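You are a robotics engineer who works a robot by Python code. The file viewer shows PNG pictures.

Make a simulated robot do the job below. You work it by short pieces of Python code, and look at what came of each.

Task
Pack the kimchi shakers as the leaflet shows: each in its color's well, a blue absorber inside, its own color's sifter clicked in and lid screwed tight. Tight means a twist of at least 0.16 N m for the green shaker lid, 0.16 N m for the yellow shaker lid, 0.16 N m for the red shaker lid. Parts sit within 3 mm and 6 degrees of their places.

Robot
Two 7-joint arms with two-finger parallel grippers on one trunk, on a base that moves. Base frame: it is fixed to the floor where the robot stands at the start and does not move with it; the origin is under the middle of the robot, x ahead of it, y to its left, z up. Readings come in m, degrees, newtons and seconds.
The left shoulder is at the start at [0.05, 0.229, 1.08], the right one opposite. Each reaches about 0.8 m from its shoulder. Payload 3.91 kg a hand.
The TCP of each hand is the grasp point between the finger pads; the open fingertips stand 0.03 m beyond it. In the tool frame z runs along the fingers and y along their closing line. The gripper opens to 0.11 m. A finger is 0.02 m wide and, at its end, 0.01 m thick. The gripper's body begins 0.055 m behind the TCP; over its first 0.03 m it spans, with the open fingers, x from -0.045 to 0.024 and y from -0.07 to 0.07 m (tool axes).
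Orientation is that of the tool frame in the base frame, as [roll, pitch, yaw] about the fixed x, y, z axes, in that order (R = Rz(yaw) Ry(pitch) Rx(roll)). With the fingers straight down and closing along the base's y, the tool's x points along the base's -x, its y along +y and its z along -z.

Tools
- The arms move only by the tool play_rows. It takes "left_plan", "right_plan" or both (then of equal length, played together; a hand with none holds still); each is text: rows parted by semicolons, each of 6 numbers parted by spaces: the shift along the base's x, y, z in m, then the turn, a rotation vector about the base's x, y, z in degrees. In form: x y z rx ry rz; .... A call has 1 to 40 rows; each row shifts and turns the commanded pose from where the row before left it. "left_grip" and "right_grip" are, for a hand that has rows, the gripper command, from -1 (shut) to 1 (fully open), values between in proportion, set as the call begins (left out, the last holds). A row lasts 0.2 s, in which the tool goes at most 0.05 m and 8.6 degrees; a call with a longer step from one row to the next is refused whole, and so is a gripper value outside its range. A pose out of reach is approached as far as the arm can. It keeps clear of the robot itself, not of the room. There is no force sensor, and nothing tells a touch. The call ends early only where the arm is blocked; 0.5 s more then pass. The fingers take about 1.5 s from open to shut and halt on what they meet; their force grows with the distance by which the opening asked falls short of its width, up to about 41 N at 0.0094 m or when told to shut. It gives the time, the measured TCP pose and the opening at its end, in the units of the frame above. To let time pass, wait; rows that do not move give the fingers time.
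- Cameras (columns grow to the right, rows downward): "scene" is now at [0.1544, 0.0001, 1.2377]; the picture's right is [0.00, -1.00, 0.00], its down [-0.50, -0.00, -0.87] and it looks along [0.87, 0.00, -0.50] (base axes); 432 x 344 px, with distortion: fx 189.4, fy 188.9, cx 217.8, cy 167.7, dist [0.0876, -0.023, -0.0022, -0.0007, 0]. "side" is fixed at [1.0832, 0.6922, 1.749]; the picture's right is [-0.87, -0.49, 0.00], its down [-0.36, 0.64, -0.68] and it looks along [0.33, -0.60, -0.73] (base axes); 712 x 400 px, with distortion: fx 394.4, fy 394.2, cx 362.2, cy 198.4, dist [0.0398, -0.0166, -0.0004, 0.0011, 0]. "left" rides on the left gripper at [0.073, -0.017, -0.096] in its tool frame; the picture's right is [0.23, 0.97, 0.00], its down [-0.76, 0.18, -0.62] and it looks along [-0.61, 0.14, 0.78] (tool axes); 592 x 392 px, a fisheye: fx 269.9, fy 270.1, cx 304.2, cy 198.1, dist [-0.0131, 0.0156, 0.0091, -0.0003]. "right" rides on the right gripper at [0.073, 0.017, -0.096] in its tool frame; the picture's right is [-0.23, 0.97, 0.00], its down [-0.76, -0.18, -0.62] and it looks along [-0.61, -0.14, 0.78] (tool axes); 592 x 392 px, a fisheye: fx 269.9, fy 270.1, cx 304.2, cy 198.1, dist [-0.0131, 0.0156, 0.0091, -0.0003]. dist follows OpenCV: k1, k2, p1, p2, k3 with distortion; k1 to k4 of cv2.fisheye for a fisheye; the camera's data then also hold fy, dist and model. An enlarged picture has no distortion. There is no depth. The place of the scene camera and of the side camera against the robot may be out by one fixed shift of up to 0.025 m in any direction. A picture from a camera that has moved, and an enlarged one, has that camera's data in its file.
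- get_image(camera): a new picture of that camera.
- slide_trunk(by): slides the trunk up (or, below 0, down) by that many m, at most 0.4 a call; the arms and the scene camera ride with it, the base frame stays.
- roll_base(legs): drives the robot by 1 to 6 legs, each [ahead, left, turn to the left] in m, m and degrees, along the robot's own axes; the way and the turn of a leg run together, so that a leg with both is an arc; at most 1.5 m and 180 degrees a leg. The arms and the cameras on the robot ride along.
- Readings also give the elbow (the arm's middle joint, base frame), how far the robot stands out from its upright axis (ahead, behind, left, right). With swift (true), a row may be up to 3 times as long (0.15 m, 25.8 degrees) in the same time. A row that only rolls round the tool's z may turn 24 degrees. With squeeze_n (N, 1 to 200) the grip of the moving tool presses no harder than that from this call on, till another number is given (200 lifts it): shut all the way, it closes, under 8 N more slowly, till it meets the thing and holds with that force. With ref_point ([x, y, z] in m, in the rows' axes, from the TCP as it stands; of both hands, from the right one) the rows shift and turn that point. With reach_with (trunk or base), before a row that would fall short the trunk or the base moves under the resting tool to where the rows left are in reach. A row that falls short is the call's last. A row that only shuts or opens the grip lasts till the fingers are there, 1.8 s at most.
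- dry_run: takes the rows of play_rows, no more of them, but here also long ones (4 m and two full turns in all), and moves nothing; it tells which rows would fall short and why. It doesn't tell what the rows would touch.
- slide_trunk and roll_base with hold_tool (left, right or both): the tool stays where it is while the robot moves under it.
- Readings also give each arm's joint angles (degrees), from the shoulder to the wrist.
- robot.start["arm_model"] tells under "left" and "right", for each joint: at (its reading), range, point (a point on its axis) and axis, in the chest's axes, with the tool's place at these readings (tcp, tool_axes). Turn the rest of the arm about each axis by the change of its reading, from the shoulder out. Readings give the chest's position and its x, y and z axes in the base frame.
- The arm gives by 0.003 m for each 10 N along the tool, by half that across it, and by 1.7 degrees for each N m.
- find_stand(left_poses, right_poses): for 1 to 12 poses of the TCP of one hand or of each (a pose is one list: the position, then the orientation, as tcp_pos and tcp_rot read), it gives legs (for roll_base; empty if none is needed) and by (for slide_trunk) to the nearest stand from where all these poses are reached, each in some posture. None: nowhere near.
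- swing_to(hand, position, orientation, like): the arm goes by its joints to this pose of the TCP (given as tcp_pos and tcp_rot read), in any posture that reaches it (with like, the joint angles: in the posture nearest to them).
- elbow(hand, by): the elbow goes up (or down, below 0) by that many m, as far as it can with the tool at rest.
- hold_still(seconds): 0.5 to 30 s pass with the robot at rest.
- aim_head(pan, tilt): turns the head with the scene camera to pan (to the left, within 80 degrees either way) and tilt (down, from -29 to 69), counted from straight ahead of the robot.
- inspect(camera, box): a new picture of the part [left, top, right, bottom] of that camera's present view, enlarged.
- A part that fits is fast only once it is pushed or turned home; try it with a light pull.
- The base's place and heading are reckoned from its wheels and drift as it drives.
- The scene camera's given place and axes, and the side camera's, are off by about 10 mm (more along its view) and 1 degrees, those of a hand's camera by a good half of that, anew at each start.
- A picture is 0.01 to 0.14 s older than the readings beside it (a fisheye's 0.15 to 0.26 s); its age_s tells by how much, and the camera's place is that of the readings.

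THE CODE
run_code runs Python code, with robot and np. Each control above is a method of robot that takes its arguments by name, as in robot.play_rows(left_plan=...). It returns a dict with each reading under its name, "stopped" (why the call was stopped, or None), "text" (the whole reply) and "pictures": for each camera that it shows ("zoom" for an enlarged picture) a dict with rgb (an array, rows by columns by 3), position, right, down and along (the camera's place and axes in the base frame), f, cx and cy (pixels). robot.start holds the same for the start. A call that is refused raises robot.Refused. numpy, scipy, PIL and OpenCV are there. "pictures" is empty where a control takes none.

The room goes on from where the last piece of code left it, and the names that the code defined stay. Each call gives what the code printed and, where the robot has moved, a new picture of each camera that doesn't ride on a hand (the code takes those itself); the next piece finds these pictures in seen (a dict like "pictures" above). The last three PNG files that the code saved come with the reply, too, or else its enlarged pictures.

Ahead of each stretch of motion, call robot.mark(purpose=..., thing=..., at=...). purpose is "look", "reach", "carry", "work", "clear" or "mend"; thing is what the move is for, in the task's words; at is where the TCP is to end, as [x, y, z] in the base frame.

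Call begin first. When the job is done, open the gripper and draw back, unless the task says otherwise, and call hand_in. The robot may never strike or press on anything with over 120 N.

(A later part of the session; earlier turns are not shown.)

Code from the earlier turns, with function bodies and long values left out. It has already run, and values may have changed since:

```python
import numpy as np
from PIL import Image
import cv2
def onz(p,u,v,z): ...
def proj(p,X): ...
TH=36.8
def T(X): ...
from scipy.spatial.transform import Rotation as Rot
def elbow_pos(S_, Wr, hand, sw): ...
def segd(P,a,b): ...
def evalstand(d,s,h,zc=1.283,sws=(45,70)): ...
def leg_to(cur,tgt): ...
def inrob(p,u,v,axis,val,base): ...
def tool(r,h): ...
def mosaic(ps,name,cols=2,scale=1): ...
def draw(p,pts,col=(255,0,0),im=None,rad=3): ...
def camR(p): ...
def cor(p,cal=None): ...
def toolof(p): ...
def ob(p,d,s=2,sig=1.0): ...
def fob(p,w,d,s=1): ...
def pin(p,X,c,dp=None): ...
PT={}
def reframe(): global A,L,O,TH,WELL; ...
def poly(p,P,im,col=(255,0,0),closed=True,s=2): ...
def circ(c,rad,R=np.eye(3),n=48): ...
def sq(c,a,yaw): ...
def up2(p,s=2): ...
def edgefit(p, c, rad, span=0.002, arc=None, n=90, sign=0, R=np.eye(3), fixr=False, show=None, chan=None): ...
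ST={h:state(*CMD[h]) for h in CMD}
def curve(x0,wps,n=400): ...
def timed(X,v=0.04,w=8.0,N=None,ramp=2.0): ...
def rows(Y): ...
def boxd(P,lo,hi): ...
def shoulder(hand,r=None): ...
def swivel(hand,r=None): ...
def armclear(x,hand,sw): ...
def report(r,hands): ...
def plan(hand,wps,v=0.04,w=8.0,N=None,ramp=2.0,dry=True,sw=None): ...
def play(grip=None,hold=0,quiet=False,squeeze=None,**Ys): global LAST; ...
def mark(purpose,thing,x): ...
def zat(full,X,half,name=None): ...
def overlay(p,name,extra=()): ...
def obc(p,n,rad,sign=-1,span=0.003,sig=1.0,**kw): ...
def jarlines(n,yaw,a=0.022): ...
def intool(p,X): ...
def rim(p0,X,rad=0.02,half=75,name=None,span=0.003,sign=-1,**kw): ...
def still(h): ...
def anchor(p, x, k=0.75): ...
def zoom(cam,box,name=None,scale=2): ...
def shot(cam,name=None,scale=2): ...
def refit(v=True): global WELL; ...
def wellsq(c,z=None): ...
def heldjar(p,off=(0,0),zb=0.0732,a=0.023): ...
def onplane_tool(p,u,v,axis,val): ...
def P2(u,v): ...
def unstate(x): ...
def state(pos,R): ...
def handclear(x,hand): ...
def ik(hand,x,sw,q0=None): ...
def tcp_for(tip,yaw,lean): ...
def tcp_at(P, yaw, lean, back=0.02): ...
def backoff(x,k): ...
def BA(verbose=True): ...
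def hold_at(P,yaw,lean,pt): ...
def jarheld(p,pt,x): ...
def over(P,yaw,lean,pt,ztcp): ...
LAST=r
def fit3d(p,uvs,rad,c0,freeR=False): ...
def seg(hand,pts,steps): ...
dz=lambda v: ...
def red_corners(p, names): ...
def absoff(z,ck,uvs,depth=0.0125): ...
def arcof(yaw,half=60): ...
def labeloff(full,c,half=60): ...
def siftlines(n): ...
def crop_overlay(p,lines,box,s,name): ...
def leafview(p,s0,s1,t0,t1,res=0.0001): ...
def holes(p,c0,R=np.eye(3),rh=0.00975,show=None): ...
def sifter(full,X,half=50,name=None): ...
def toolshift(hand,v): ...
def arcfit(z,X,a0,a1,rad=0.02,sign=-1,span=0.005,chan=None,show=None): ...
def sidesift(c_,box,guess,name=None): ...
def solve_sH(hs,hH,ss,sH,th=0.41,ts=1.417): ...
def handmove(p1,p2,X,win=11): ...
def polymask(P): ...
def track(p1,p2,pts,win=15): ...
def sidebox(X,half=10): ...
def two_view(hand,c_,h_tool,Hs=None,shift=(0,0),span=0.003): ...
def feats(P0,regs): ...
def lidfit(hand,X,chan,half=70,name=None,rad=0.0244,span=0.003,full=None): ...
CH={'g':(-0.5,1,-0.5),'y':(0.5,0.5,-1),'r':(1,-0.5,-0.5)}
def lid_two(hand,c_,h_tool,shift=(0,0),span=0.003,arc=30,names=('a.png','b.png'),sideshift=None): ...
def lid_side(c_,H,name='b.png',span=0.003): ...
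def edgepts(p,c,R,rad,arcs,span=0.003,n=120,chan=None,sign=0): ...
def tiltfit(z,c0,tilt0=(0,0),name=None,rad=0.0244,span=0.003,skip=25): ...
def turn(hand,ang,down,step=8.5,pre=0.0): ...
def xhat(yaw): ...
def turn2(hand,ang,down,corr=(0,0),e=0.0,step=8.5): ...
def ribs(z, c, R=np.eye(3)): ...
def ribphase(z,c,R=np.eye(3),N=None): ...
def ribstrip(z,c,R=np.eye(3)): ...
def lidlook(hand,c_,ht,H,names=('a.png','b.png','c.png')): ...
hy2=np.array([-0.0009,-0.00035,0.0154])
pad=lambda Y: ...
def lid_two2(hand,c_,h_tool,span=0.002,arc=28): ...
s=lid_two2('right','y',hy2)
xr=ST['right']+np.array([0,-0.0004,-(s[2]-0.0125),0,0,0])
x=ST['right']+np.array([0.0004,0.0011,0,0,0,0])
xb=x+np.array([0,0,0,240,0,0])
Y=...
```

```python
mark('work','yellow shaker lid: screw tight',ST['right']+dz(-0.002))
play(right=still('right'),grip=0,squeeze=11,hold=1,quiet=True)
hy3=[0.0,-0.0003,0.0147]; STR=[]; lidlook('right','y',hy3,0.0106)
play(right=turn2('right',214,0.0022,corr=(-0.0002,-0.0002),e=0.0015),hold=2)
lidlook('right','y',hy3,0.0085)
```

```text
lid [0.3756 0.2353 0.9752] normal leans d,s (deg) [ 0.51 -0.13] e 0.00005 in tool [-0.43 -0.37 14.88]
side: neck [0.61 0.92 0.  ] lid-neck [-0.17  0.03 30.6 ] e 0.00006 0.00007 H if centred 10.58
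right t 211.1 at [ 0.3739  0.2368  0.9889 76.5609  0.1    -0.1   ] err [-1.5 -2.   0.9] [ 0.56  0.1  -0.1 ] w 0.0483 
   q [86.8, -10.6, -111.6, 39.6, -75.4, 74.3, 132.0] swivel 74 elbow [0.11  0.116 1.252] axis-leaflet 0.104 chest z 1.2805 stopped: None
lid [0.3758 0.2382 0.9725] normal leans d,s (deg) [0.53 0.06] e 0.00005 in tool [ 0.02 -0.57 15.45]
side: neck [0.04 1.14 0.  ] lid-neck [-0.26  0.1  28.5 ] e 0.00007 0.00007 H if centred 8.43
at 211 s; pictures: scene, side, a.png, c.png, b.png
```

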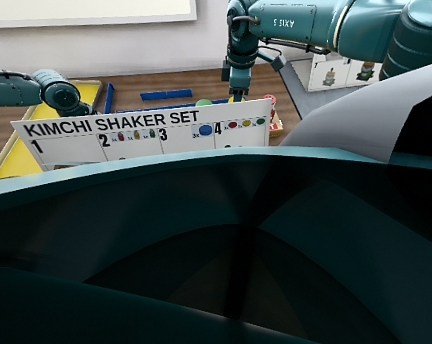

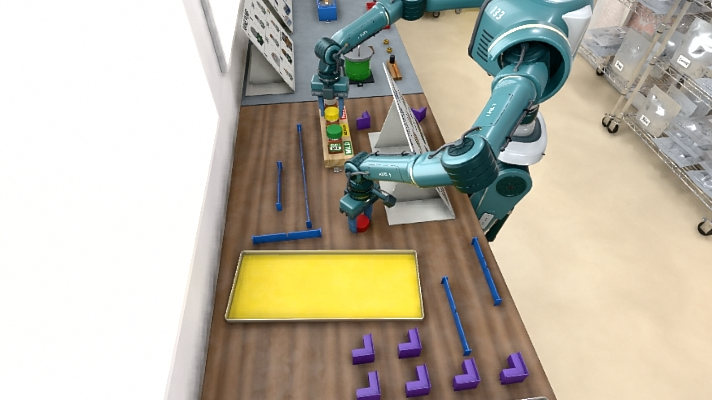

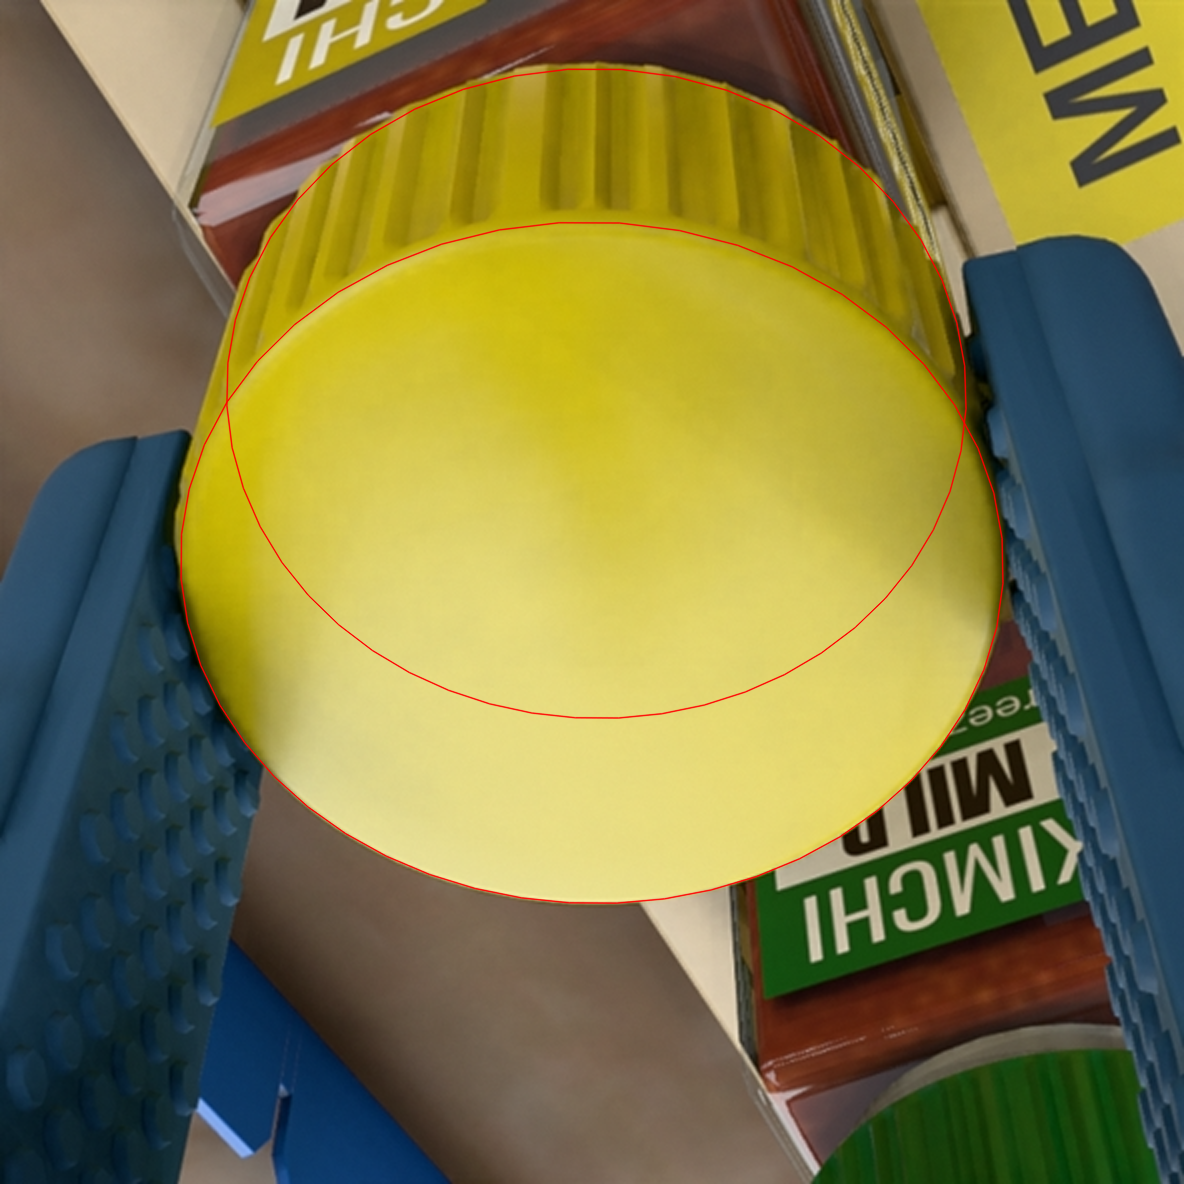

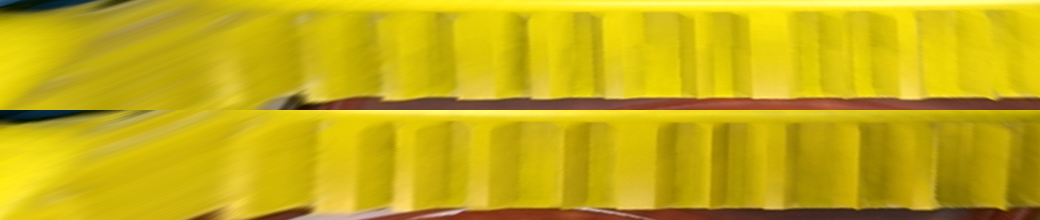

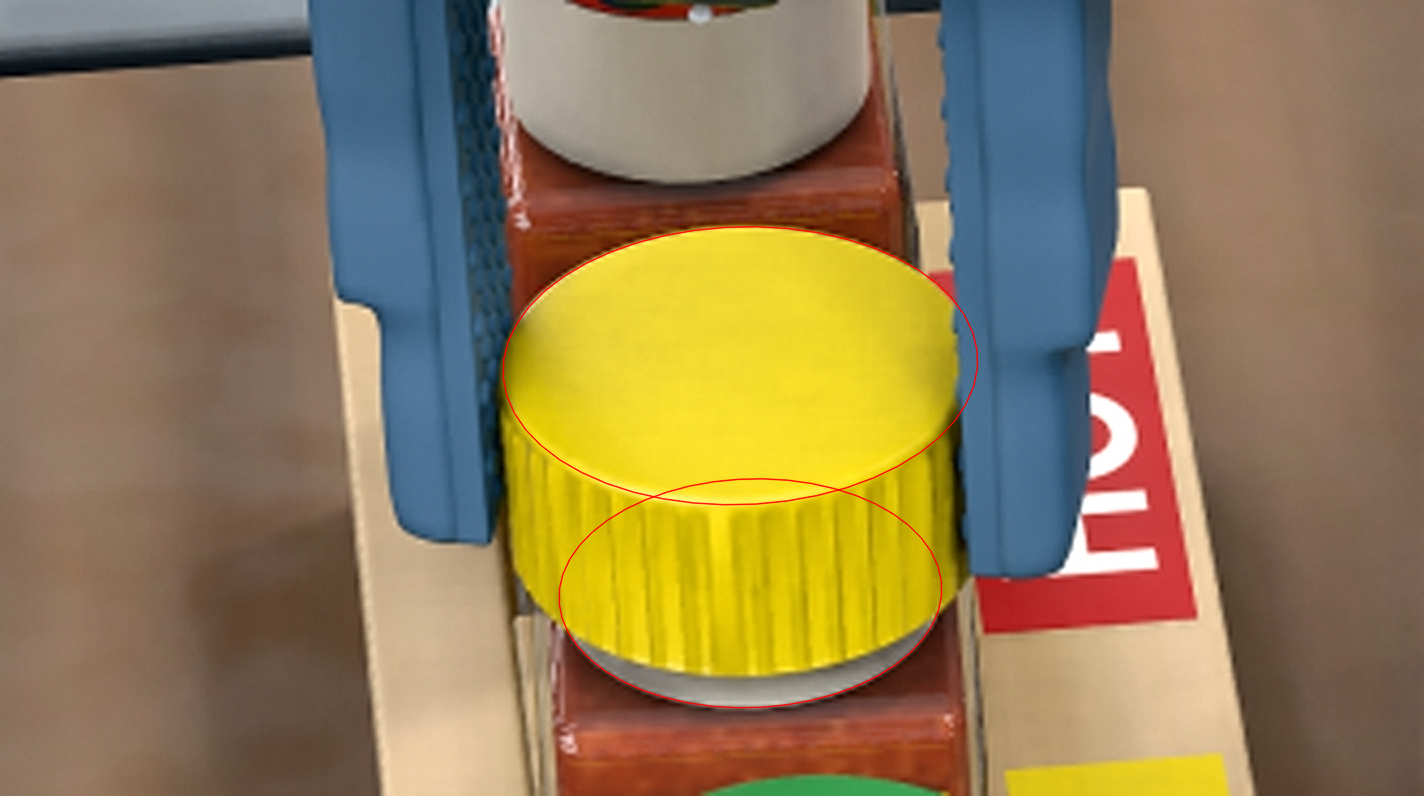

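```python
zoom('side',[430,60,620,280],'a.png')
Image.fromarray(cv2.resize(robot.start['pictures']['scene']['rgb'],None,fx=3,fy=3,interpolation=cv2.INTER_CUBIC)).save('b.png')
Kr=T(PT['K:r']); P=[]
for yaw in (70,-60,-200):
    for zz in (0.986,1.04):
        p_,R_=unstate([Kr[0],Kr[1],zz,yaw,0,0]); P.append(list(p_)+list(Rot.from_matrix(R_).as_euler('xyz',degrees=True)))
print(robot.find_stand(left_poses=[[float(a) for a in p] for p in P])['text'])
```

```text
legs: [[0.0, -0.225, 0.0], [0.0, 0.0, -15.0]]
by: 0.0
at 211 s; pictures: scene, side, a.png, b.png
```

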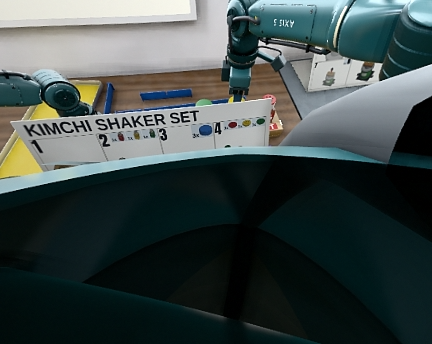

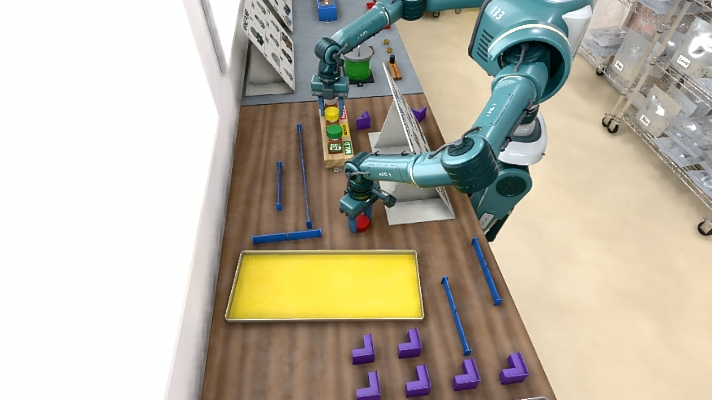

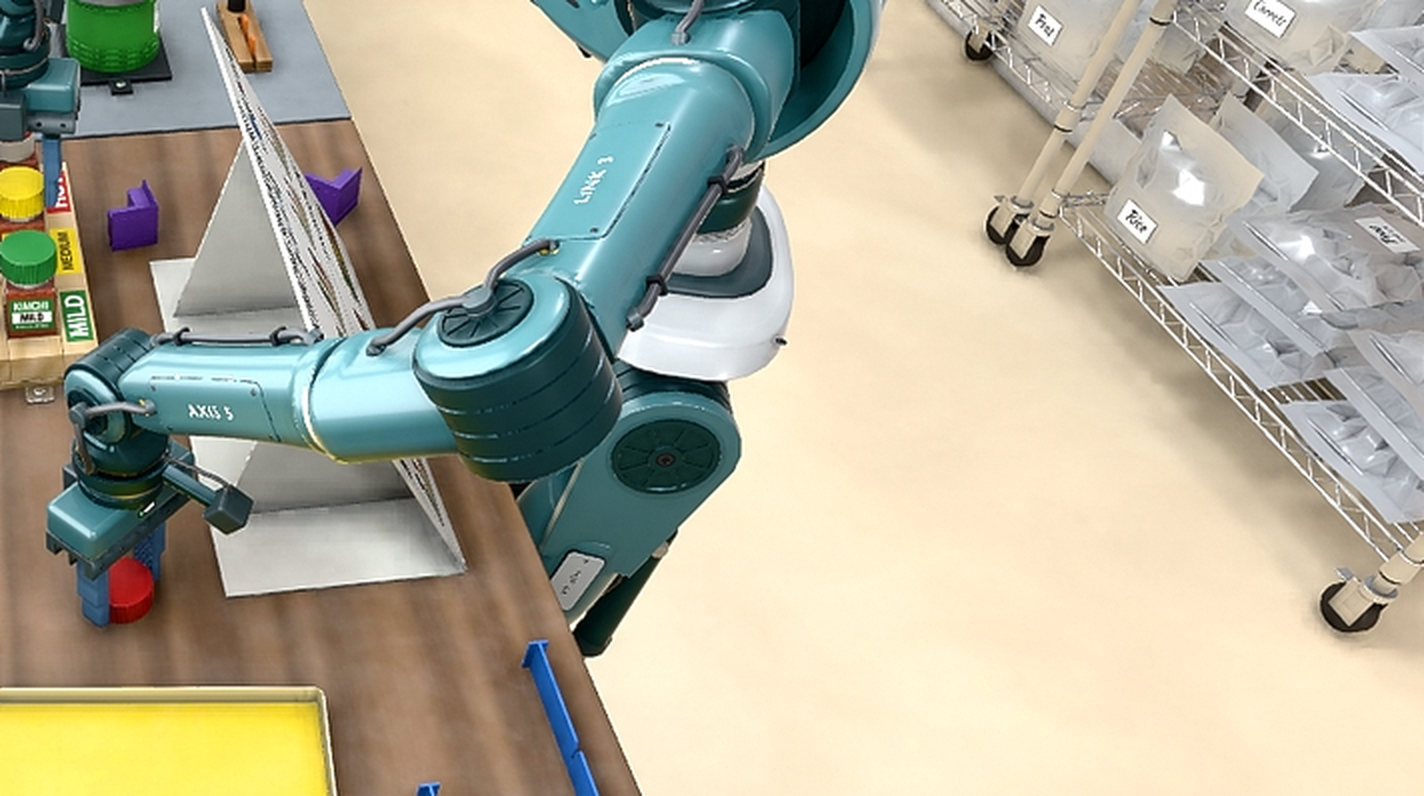

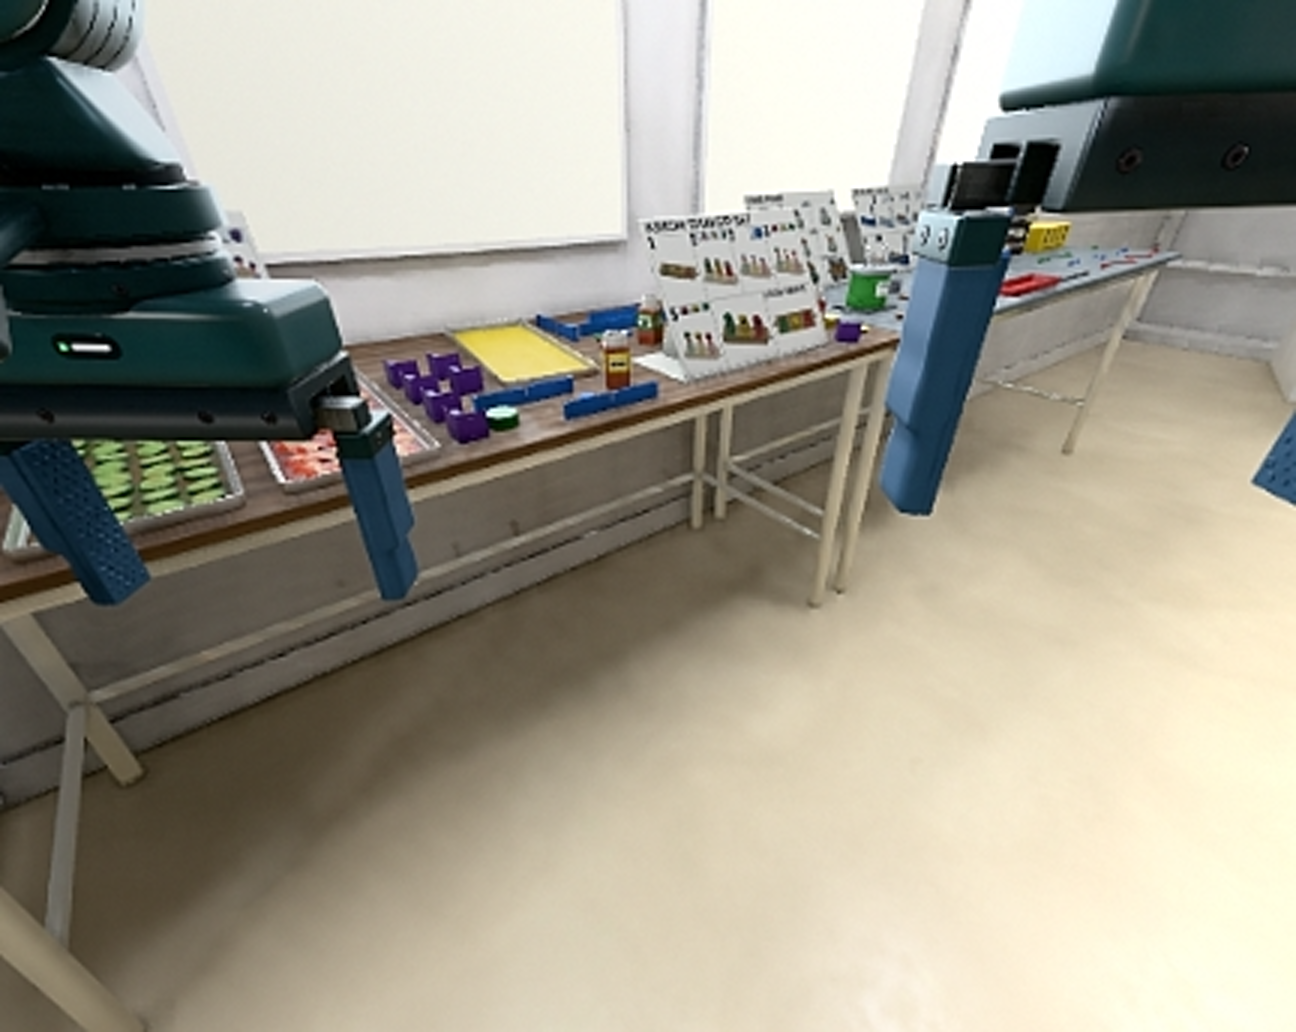

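```python
p0=dict(robot.start['pictures']['scene'])
for uv,zz in (((815,606),0),((838,593),0),((862,368),0.80),((697,527),0)):
    print(uv,T(onz(p0,(uv[0]+.5)/3-.5,(uv[1]+.5)/3-.5,zz)))
print('corner',T(PT['T:corner']))
zs=zoom('side',[455,90,565,260]); q=cor(zs); im=up2(zs)
c0=np.array([1.2026,-0.4064,0]); Fw=np.array([np.cos(np.radians(18.1)),np.sin(np.radians(18.1)),0]); Lf=np.array([-Fw[1],Fw[0],0])
for zz in (0.0,0.4,0.7,0.9):
    poly(q,circ(c0+[0,0,zz],0.15),im); u,v=(proj(q,c0+[0,0,zz])[0]+.5)*2; cv2.putText(im,'%.1f'%zz,(int(u),int(v)),0,0.6,(0,0,255),2)
Image.fromarray(im).save('a.png')
Image.fromarray(cv2.resize(robot.start['pictures']['side']['rgb'],None,fx=2,fy=2,interpolation=cv2.INTER_CUBIC)).save('b.png')
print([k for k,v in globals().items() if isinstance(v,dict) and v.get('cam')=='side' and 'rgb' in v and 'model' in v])
```

```text
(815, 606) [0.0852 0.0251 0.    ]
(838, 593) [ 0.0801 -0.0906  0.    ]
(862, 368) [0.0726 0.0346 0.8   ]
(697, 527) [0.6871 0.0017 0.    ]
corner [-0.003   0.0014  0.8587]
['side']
at 211 s; pictures: a.png, b.png
```

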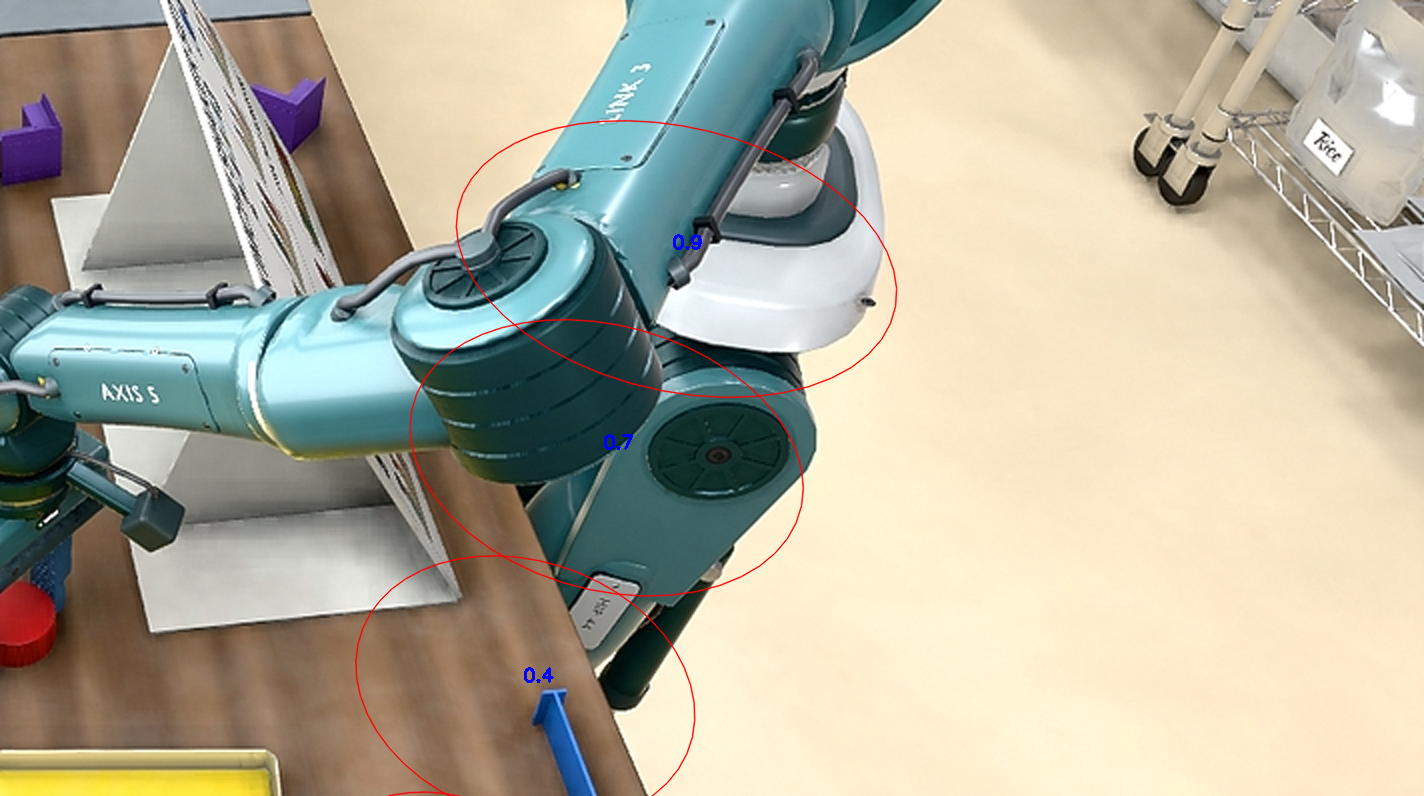

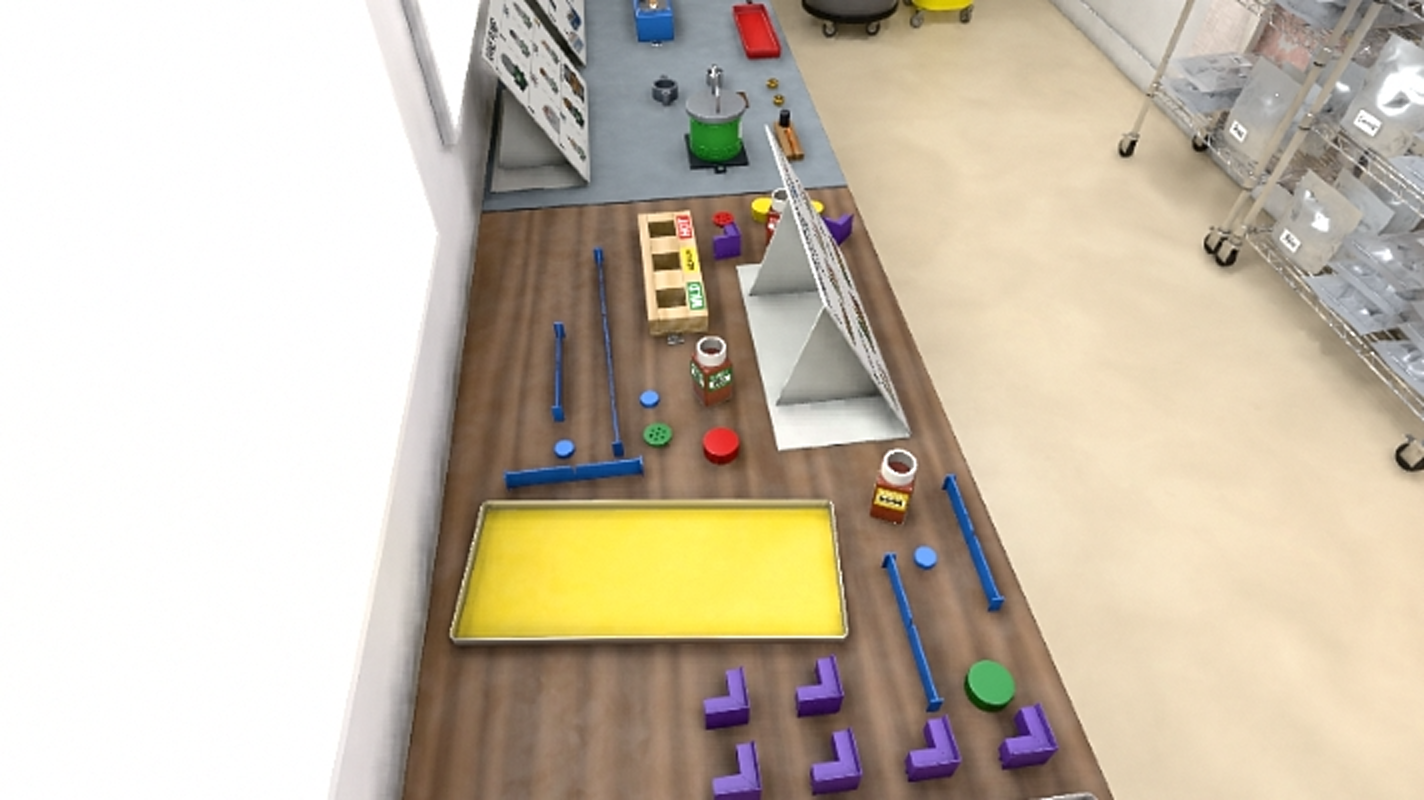

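```python
y0=ST['right'][3]
YR=plan('right',[ST['right']+dz(0.055),[0.36,0.12,1.08,y0+20,0,0],[0.26,0.0,1.11,y0+50,0,0],[0.16,-0.05,1.12,y0+70,0,0]],v=0.04)
YL=plan('left',[ST['left']+dz(0.08),[0.36,0.625,1.04,-25,0,0],[0.40,0.56,1.07,15,0,0],[0.39,0.47,1.07,50,0,0]],v=0.04)
n=max(len(YL),len(YR)); print(robot.dry_run(left_plan=pad(YL),right_plan=pad(YR))['text'])
print(np.round(YL,3)); print(np.round(YR,3)); print(ik('right',YR[-1],74),ik('left',YL[-1],80))
sd=shot('side'); print('pot base',T(onz(cor(sd),358,78,0.86)),'rod top if above it',T(onz(cor(sd),357,34,1.0)),T(onz(cor(sd),357,34,1.05)))
```

```text
plan right 14 rows; hand-leaflet 0.085 arm axis-leaflet 0.103 every row is in reach
plan left 17 rows; hand-leaflet 0.029 arm axis-leaflet 0.079 every row is in reach
every row is in reach
[[  0.332   0.631   0.894 -50.      0.      0.   ]
 [  0.332   0.631   0.903 -49.954   0.      0.   ]
 [  0.332   0.631   0.932 -49.179   0.      0.   ]
 [  0.336   0.63    0.969 -45.976   0.      0.   ]
 [  0.344   0.629   1.003 -39.036   0.      0.   ]
 [  0.353   0.625   1.021 -31.446   0.      0.   ]
 [  0.361   0.618   1.034 -23.856   0.      0.   ]
 [  0.369   0.609   1.044 -16.266   0.      0.   ]
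 [  0.376   0.598   1.052  -8.676   0.      0.   ]
 [  0.384   0.586   1.058  -1.086   0.      0.   ]
 [  0.388   0.572   1.062   6.504   0.      0.   ]
 [  0.391   0.556   1.065  14.094   0.      0.   ]
 [  0.393   0.539   1.067  21.684   0.      0.   ]
 [  0.393   0.521   1.068  29.274   0.      0.   ]
 [  0.393   0.503   1.069  36.864   0.      0.   ]
 [  0.391   0.485   1.07   44.162   0.      0.   ]
 [  0.39    0.474   1.07   48.54    0.      0.   ]
 [  0.39    0.47    1.07   50.      0.      0.   ]]
[[   0.375    0.239    0.988 -284.       0.       0.   ]
 [   0.375    0.238    0.997 -283.926    0.       0.   ]
 [   0.374    0.231    1.023 -282.656    0.       0.   ]
 [   0.371    0.206    1.05  -278.47     0.       0.   ]
 [   0.367    0.173    1.064 -272.821    0.       0.   ]
 [   0.357    0.139    1.074 -266.542    0.       0.   ]
 [   0.342    0.106    1.083 -259.865    0.       0.   ]
 [   0.323    0.076    1.091 -253.001    0.       0.   ]
 [   0.3      0.049    1.098 -246.079    0.       0.   ]
 [   0.274    0.024    1.104 -239.145    0.       0.   ]
 [   0.245    0.001    1.109 -232.267    0.       0.   ]
 [   0.215   -0.019    1.114 -225.482    0.       0.   ]
 [   0.185   -0.037    1.117 -219.062    0.       0.   ]
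 [   0.166   -0.047    1.119 -215.259    0.       0.   ]
 [   0.16    -0.05     1.12  -214.       0.       0.   ]]
[ 118.   56. -120.  103.  -77.   80.   56.] [  99.   51. -106.   95.   95.  -81.  112.]
pot base [ 0.2409 -0.141   0.86  ] rod top if above it [ 0.2337 -0.2338  1.    ] [ 0.2471 -0.1271  1.05  ]
at 211 s; pictures: scene, side
```

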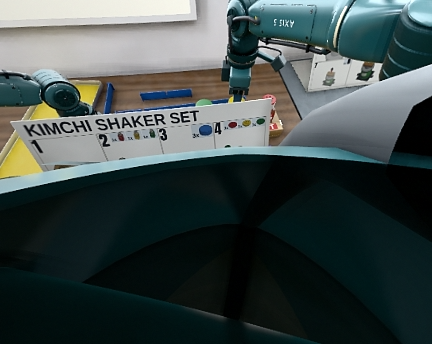

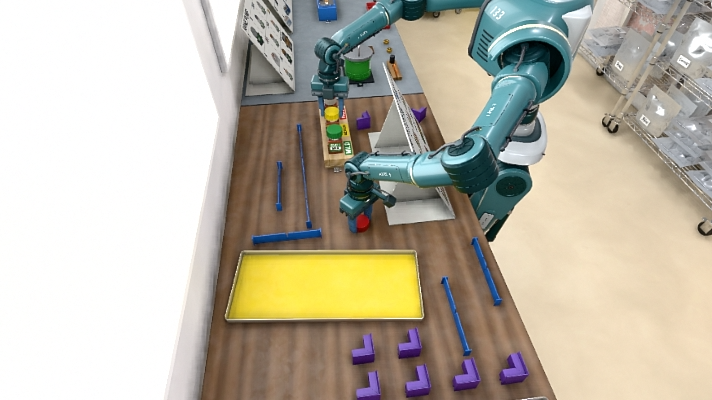

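```python
YL=plan('left',[ST['left']+dz(0.05),[0.385,0.63,1.0,-38,0,0],[0.41,0.57,1.065,5,0,0],[0.39,0.47,1.07,50,0,0]],v=0.04)
assert min(handclear(y,'left') for y in YL)>0.04
mark('clear','yellow shaker lid (left hand lifts the red lid)',YR[-1])
play(right=still('right'),grip=0.068,quiet=True); print(LAST['right_gripper_width'])
play(left=YL,right=YR)
print(LAST['robot x, y, heading'])
k=0.05; a=np.radians(TH-90-18.1)
mark('carry','red shaker lid: step within reach of the red jar',ST['left']+np.array([0,-k,0,0,0,0]))
r=robot.roll_base(legs=[[float(k*np.cos(a)),float(k*np.sin(a)),0.0]]); print(r['text'])
LAST=r
for h in ('left','right'):
    pp,RR=tool(r,h); print(h,T(pp),state(pp,RR) if False else '')
zoom('side',[305,85,365,175],'a.png')
```

```text
plan left 17 rows; hand-leaflet 0.051 arm axis-leaflet 0.079 every row is in reach
0.0683
left t 215.6 at [ 0.3892  0.4682  1.0701 49.8609  0.2     0.2   ] err [-0.8 -1.8  0.1] [-0.14  0.2   0.2 ] w 0.0477 
   q [89.3, 52.4, -92.8, 94.9, 89.0, -86.6, 112.7] swivel 88 elbow [0.234 0.727 1.277] axis-leaflet 0.161 chest z 1.2815 stopped: None
right t 215.6 at [  0.1587  -0.0527   1.1174 146.1609   0.1      0.1   ] err [-1.3 -2.7 -2.6] [0.16 0.1  0.1 ] w 0.0683 
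   q [109.7, 58.4, -110.5, 103.2, -80.7, 84.4, 56.2] swivel 80 elbow [-0.125 -0.149  1.334] axis-leaflet 0.333 chest z 1.2815 stopped: None
[1.2026, -0.4064, 18.1]
clock: 217.1
left_tcp_pos: [1.6112, -0.0281, 1.0704]
left_tcp_rot: [-179.8, 0.2, -91.8]
left_gripper_width: 0.0477
left_joint angles: [89.3, 52.4, -92.8, 94.8, 89.1, -86.5, 112.5]
left_elbow: [1.3306, 0.0749, 1.2784]
right_tcp_pos: [1.755, -0.582, 1.1171]
right_tcp_rot: [-179.9, 0.2, 4.7]
right_gripper_width: 0.0683
right_joint angles: [109.7, 58.4, -110.5, 103.2, -80.7, 84.3, 56.2]
right_elbow: [1.5931, -0.8324, 1.337]
trunk travel left (down, up): [-0.501, 0.002]
robot x, y, heading: [1.2314, -0.4413, 18.1]
stands out: [0.551, 0.295, 0.526, 0.553]
chest position: [1.2333, -0.4437, 1.2796]
chest axes: [[0.9494, 0.314, -0.0003], [-0.314, 0.9494, 0.0003], [0.0004, -0.0002, 1.0]]
head pan, tilt: [12.1, 60.0]
left [0.3907 0.4196 1.0704] 
right [ 0.1581 -0.1033  1.1171]
at 217 s; pictures: scene, side, a.png
```

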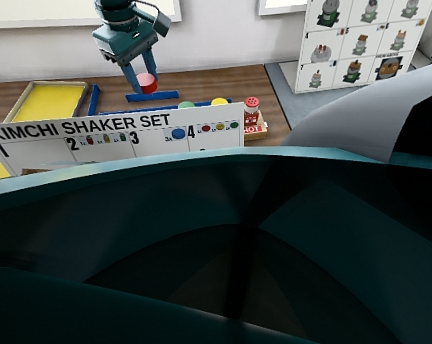

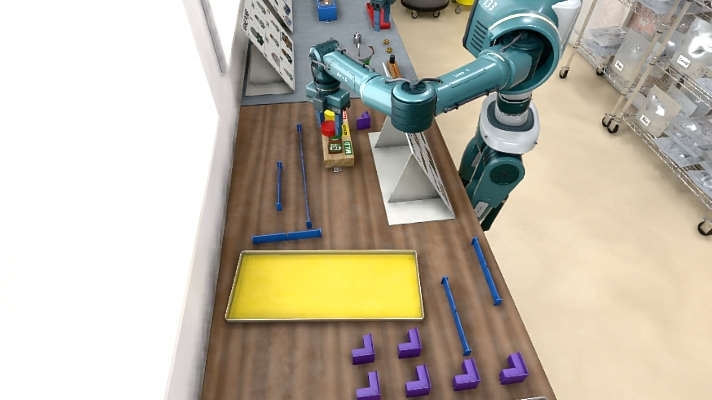

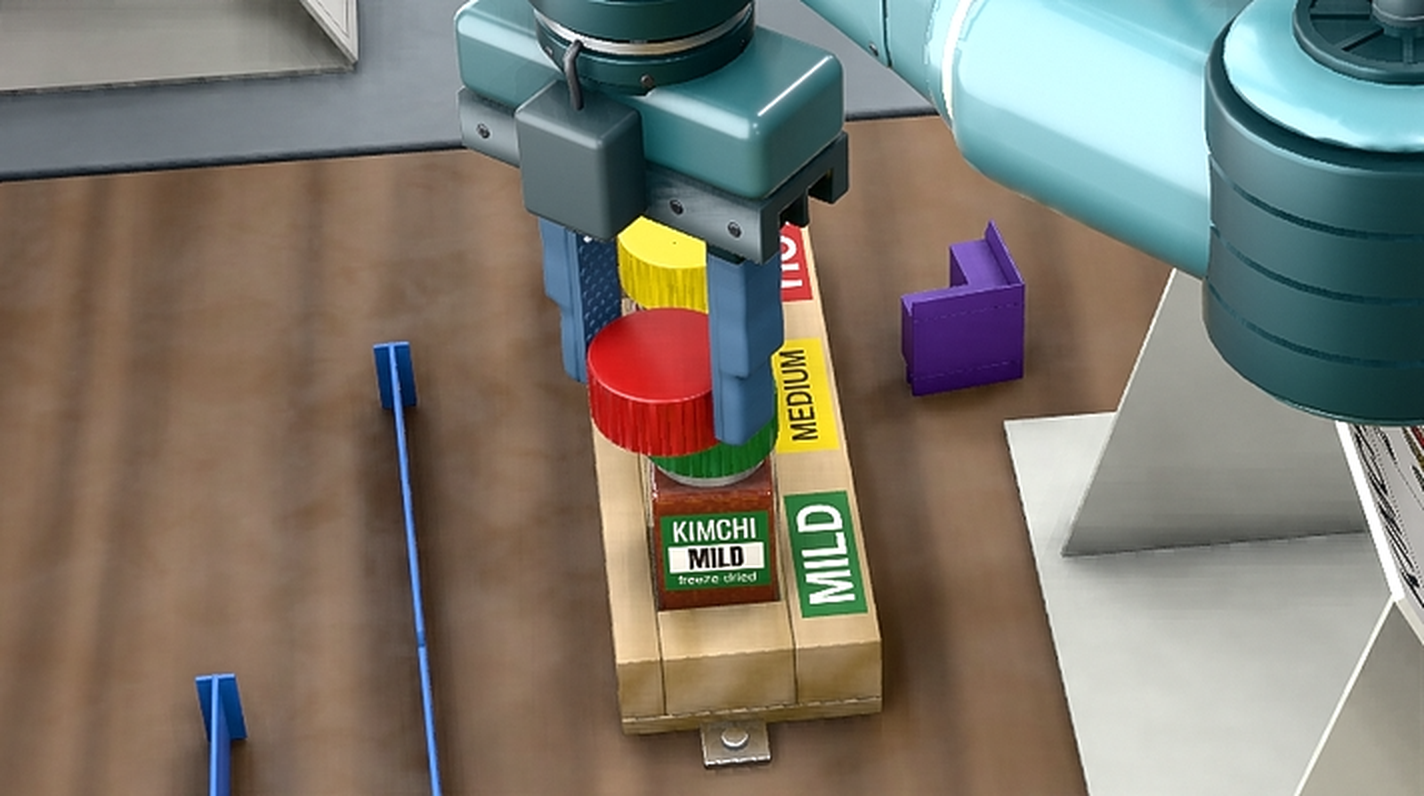

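```python
for h in ('left','right'): ST[h]=ST[h]+np.array([0.0005,-0.0495,0,0,0,0])
L50=shot('left'); overlay(L50,'a.png',[circ(PT['K:g']+[0,0,0.0085],0.0244)])
hr2=np.array([-0.0018,0.0003,0.0149]); cc=jarheld(L50,hr2,None); Z=zat(L50,cc,70); c,R=tiltfit(Z,cc,(0,0),'b.png',span=0.002)
z=zat(L50,PT['K:g']+[0,0,0.0085],50); im=up2(z); cgl,rr,e,k_=edgefit(cor(z),PT['K:g']+[0,0,0.0085],0.0244,span=0.005,sign=-1,chan=CH['g'],arc=(TH+20,TH+160),fixr=True,show=im); print((T(cgl)-T(PT['K:g']))*1000,e); Image.fromarray(im).save('c.png')
xl_pre=hold_at([Kr[0],Kr[1],Kr[2]+0.031],80,0,hr2)
YL=plan('left',[[0.385,0.3,1.065,63,0,0],xl_pre+np.array([0,0.01,0.04,0,0,0]),xl_pre],v=0.04)
print(np.round(YL,3)); print(ik('left',xl_pre,88),ik('left',xl_pre+dz(-0.023),88),armclear(xl_pre+dz(-0.023),'left',88),armclear(xl_pre+dz(-0.023),'left',100))
```

```text
lid [0.3919 0.4228 1.0538] normal leans d,s (deg) [ 0.6  -0.78] e 0.00005 in tool [-2.86  0.25 16.18]
[-0.1384  0.7793  8.5   ] 5.559176666172436e-05
plan left 10 rows; hand-leaflet 0.090 arm axis-leaflet 0.122 every row is in reach
[[ 0.39   0.42   1.07  50.     0.     0.   ]
 [ 0.39   0.411  1.07  51.043  0.     0.   ]
 [ 0.389  0.382  1.068 54.182  0.     0.   ]
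 [ 0.387  0.343  1.066 58.39   0.     0.   ]
 [ 0.385  0.305  1.064 62.629  0.     0.   ]
 [ 0.382  0.266  1.061 66.91   0.     0.   ]
 [ 0.38   0.228  1.058 71.245  0.     0.   ]
 [ 0.377  0.189  1.052 75.488  0.     0.   ]
 [ 0.375  0.156  1.035 78.883  0.     0.   ]
 [ 0.375  0.143  1.018 79.929  0.     0.   ]
 [ 0.375  0.141  1.011 80.     0.     0.   ]]
[ 84.   1. -95.  49.  88. -82. 149.] [ 81.   1. -96.  47.  88. -80. 148.] 0.11052778385464712 0.08964464819895585
at 217 s; pictures: scene, side, a.png, b.png, c.png
```

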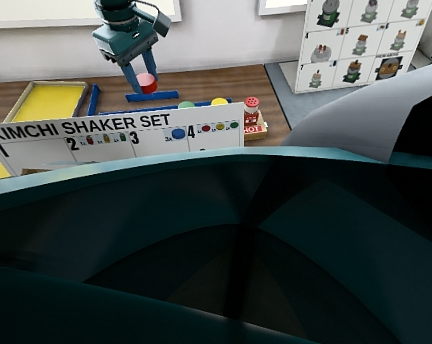

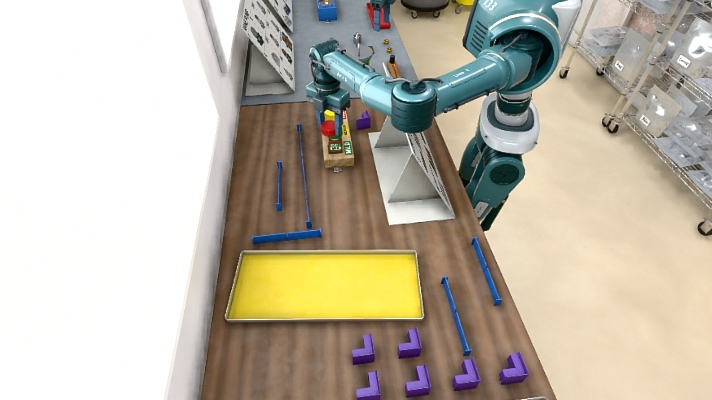

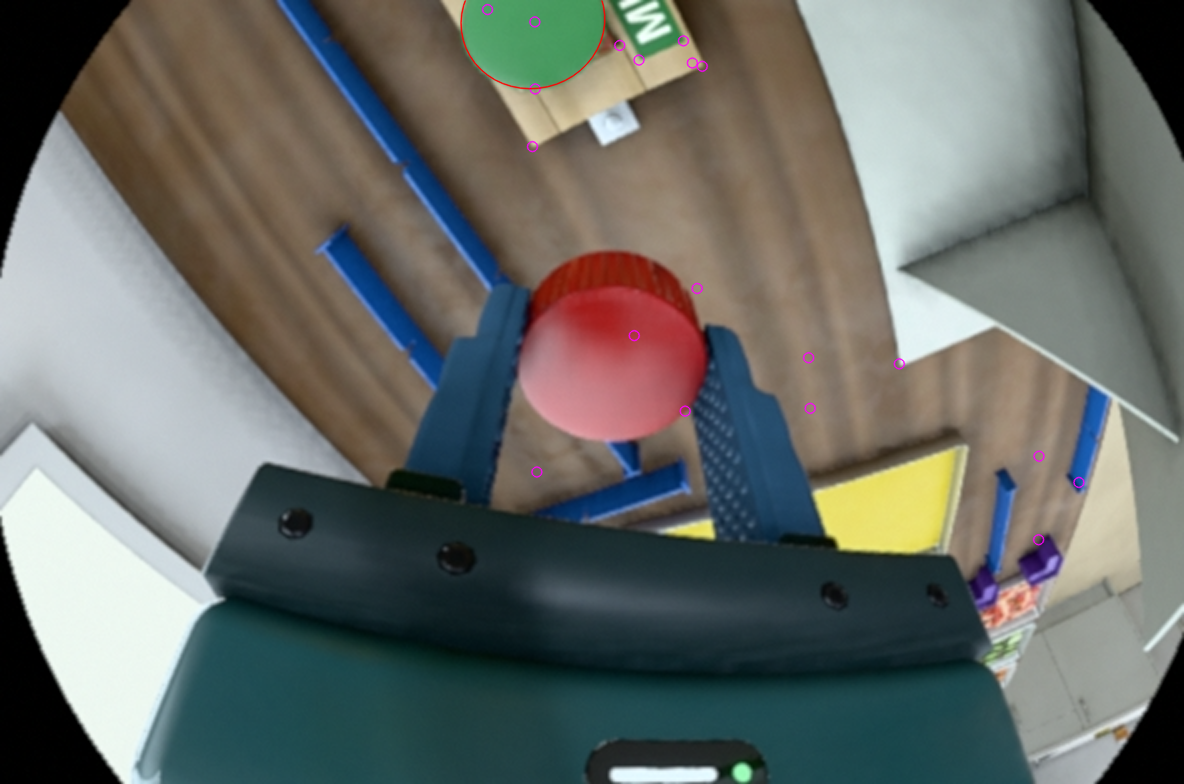

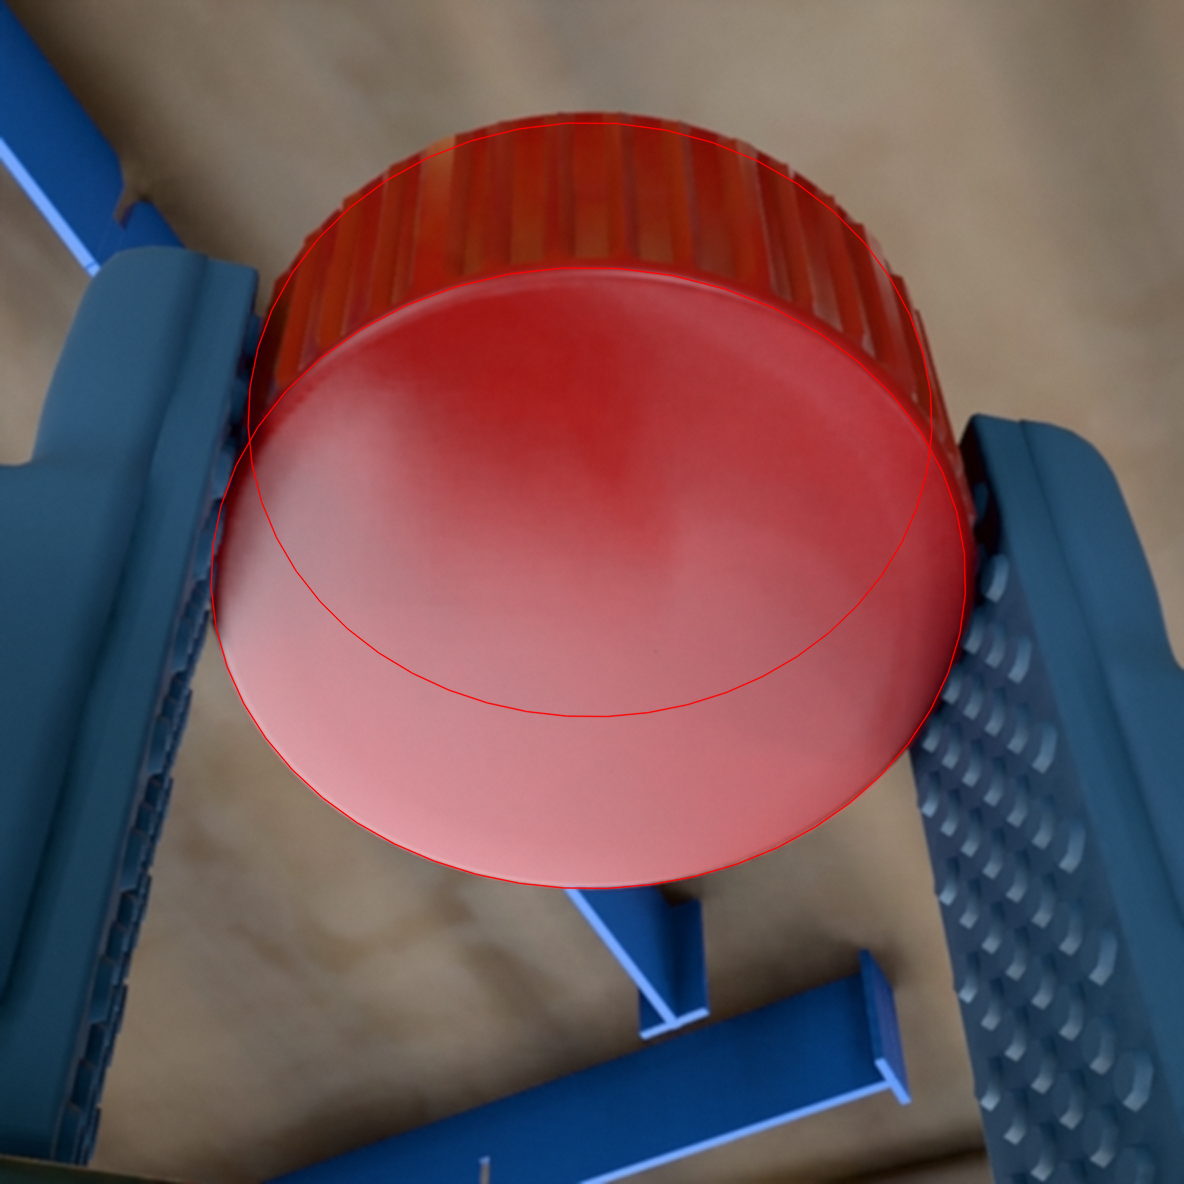

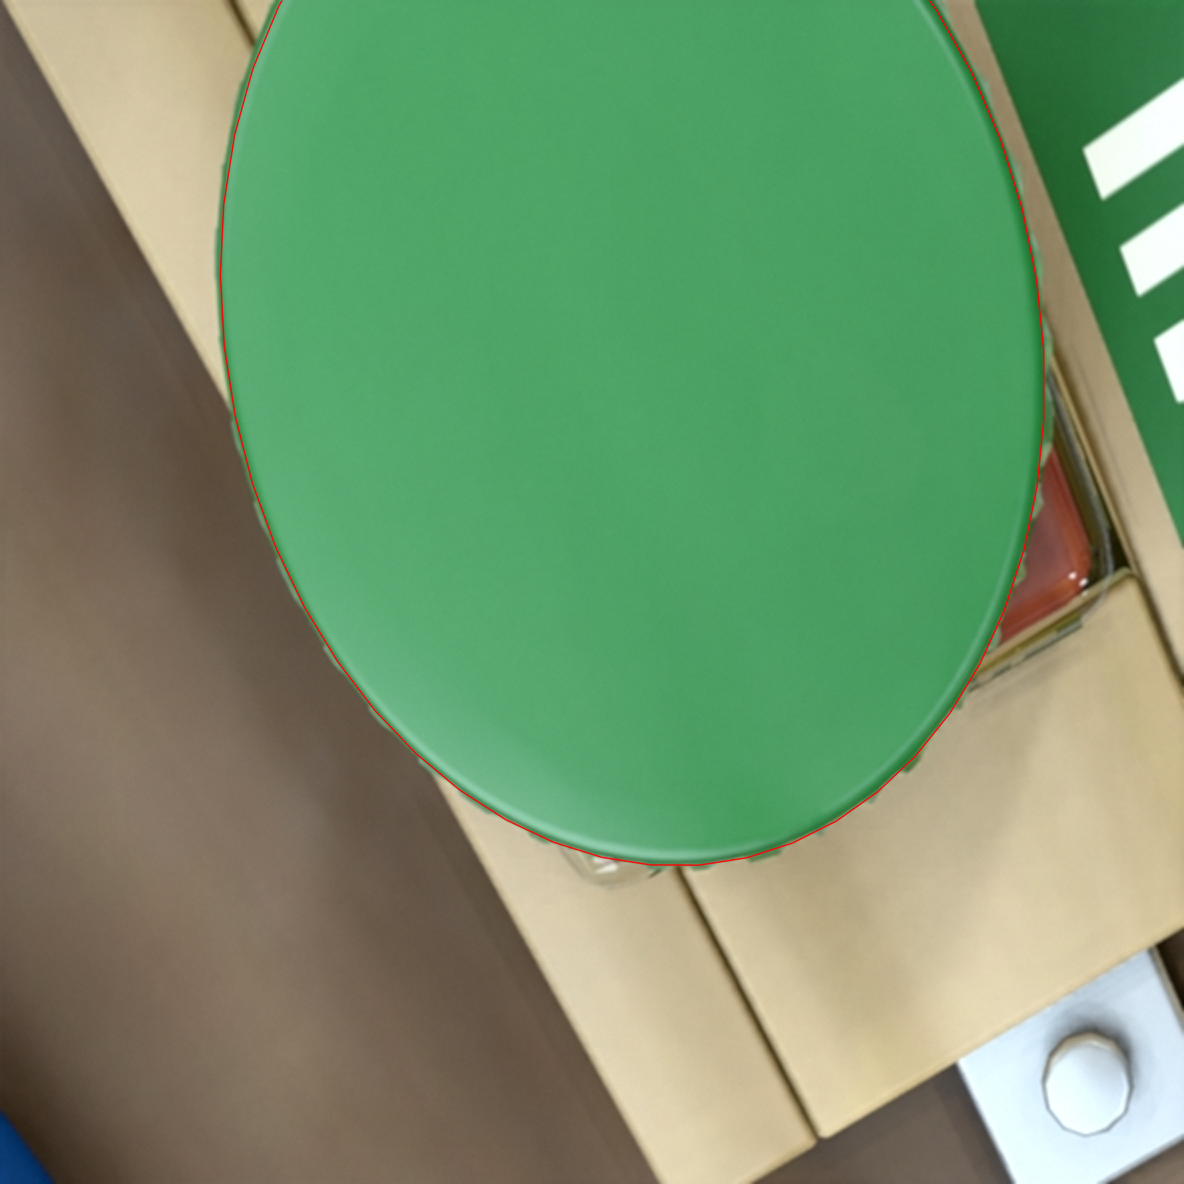

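```python
hr2=np.array([-0.0021,0.0003,0.0153]); xl_pre=hold_at([Kr[0],Kr[1],Kr[2]+0.031],80,0,hr2)
YL=plan('left',[[0.385,0.3,1.065,63,0,0],xl_pre+np.array([0,0.01,0.04,0,0,0]),xl_pre],v=0.038)
mark('carry','red shaker lid',xl_pre)
play(left=YL,hold=3)
s=lid_two('left','r',hr2,span=0.004)
```

```text
plan left 11 rows; hand-leaflet 0.090 arm axis-leaflet 0.123 every row is in reach
left t 220.0 at [ 0.3752  0.14    1.0114 79.9609  0.1     0.6   ] err [ 0.6 -0.2  0.3] [-0.04  0.1   0.6 ] w 0.0477 
   q [81.9, 1.2, -92.3, 48.9, 85.0, -82.8, 148.4] swivel 92 elbow [0.246 0.408 1.238] axis-leaflet 0.118 chest z 1.2836 stopped: None
hand [ 1.28  0.22 30.91] e 0.00002 side [ 1.15  1.25 30.91] e 0.00008 0.00011 rim [-0.39  0.42  0.  ] -> d,s,H [ 1.19  0.42 30.39] res [-0.07  0.    0.07 -0.  ]
at 220 s; pictures: scene, side, a.png, b.png
```

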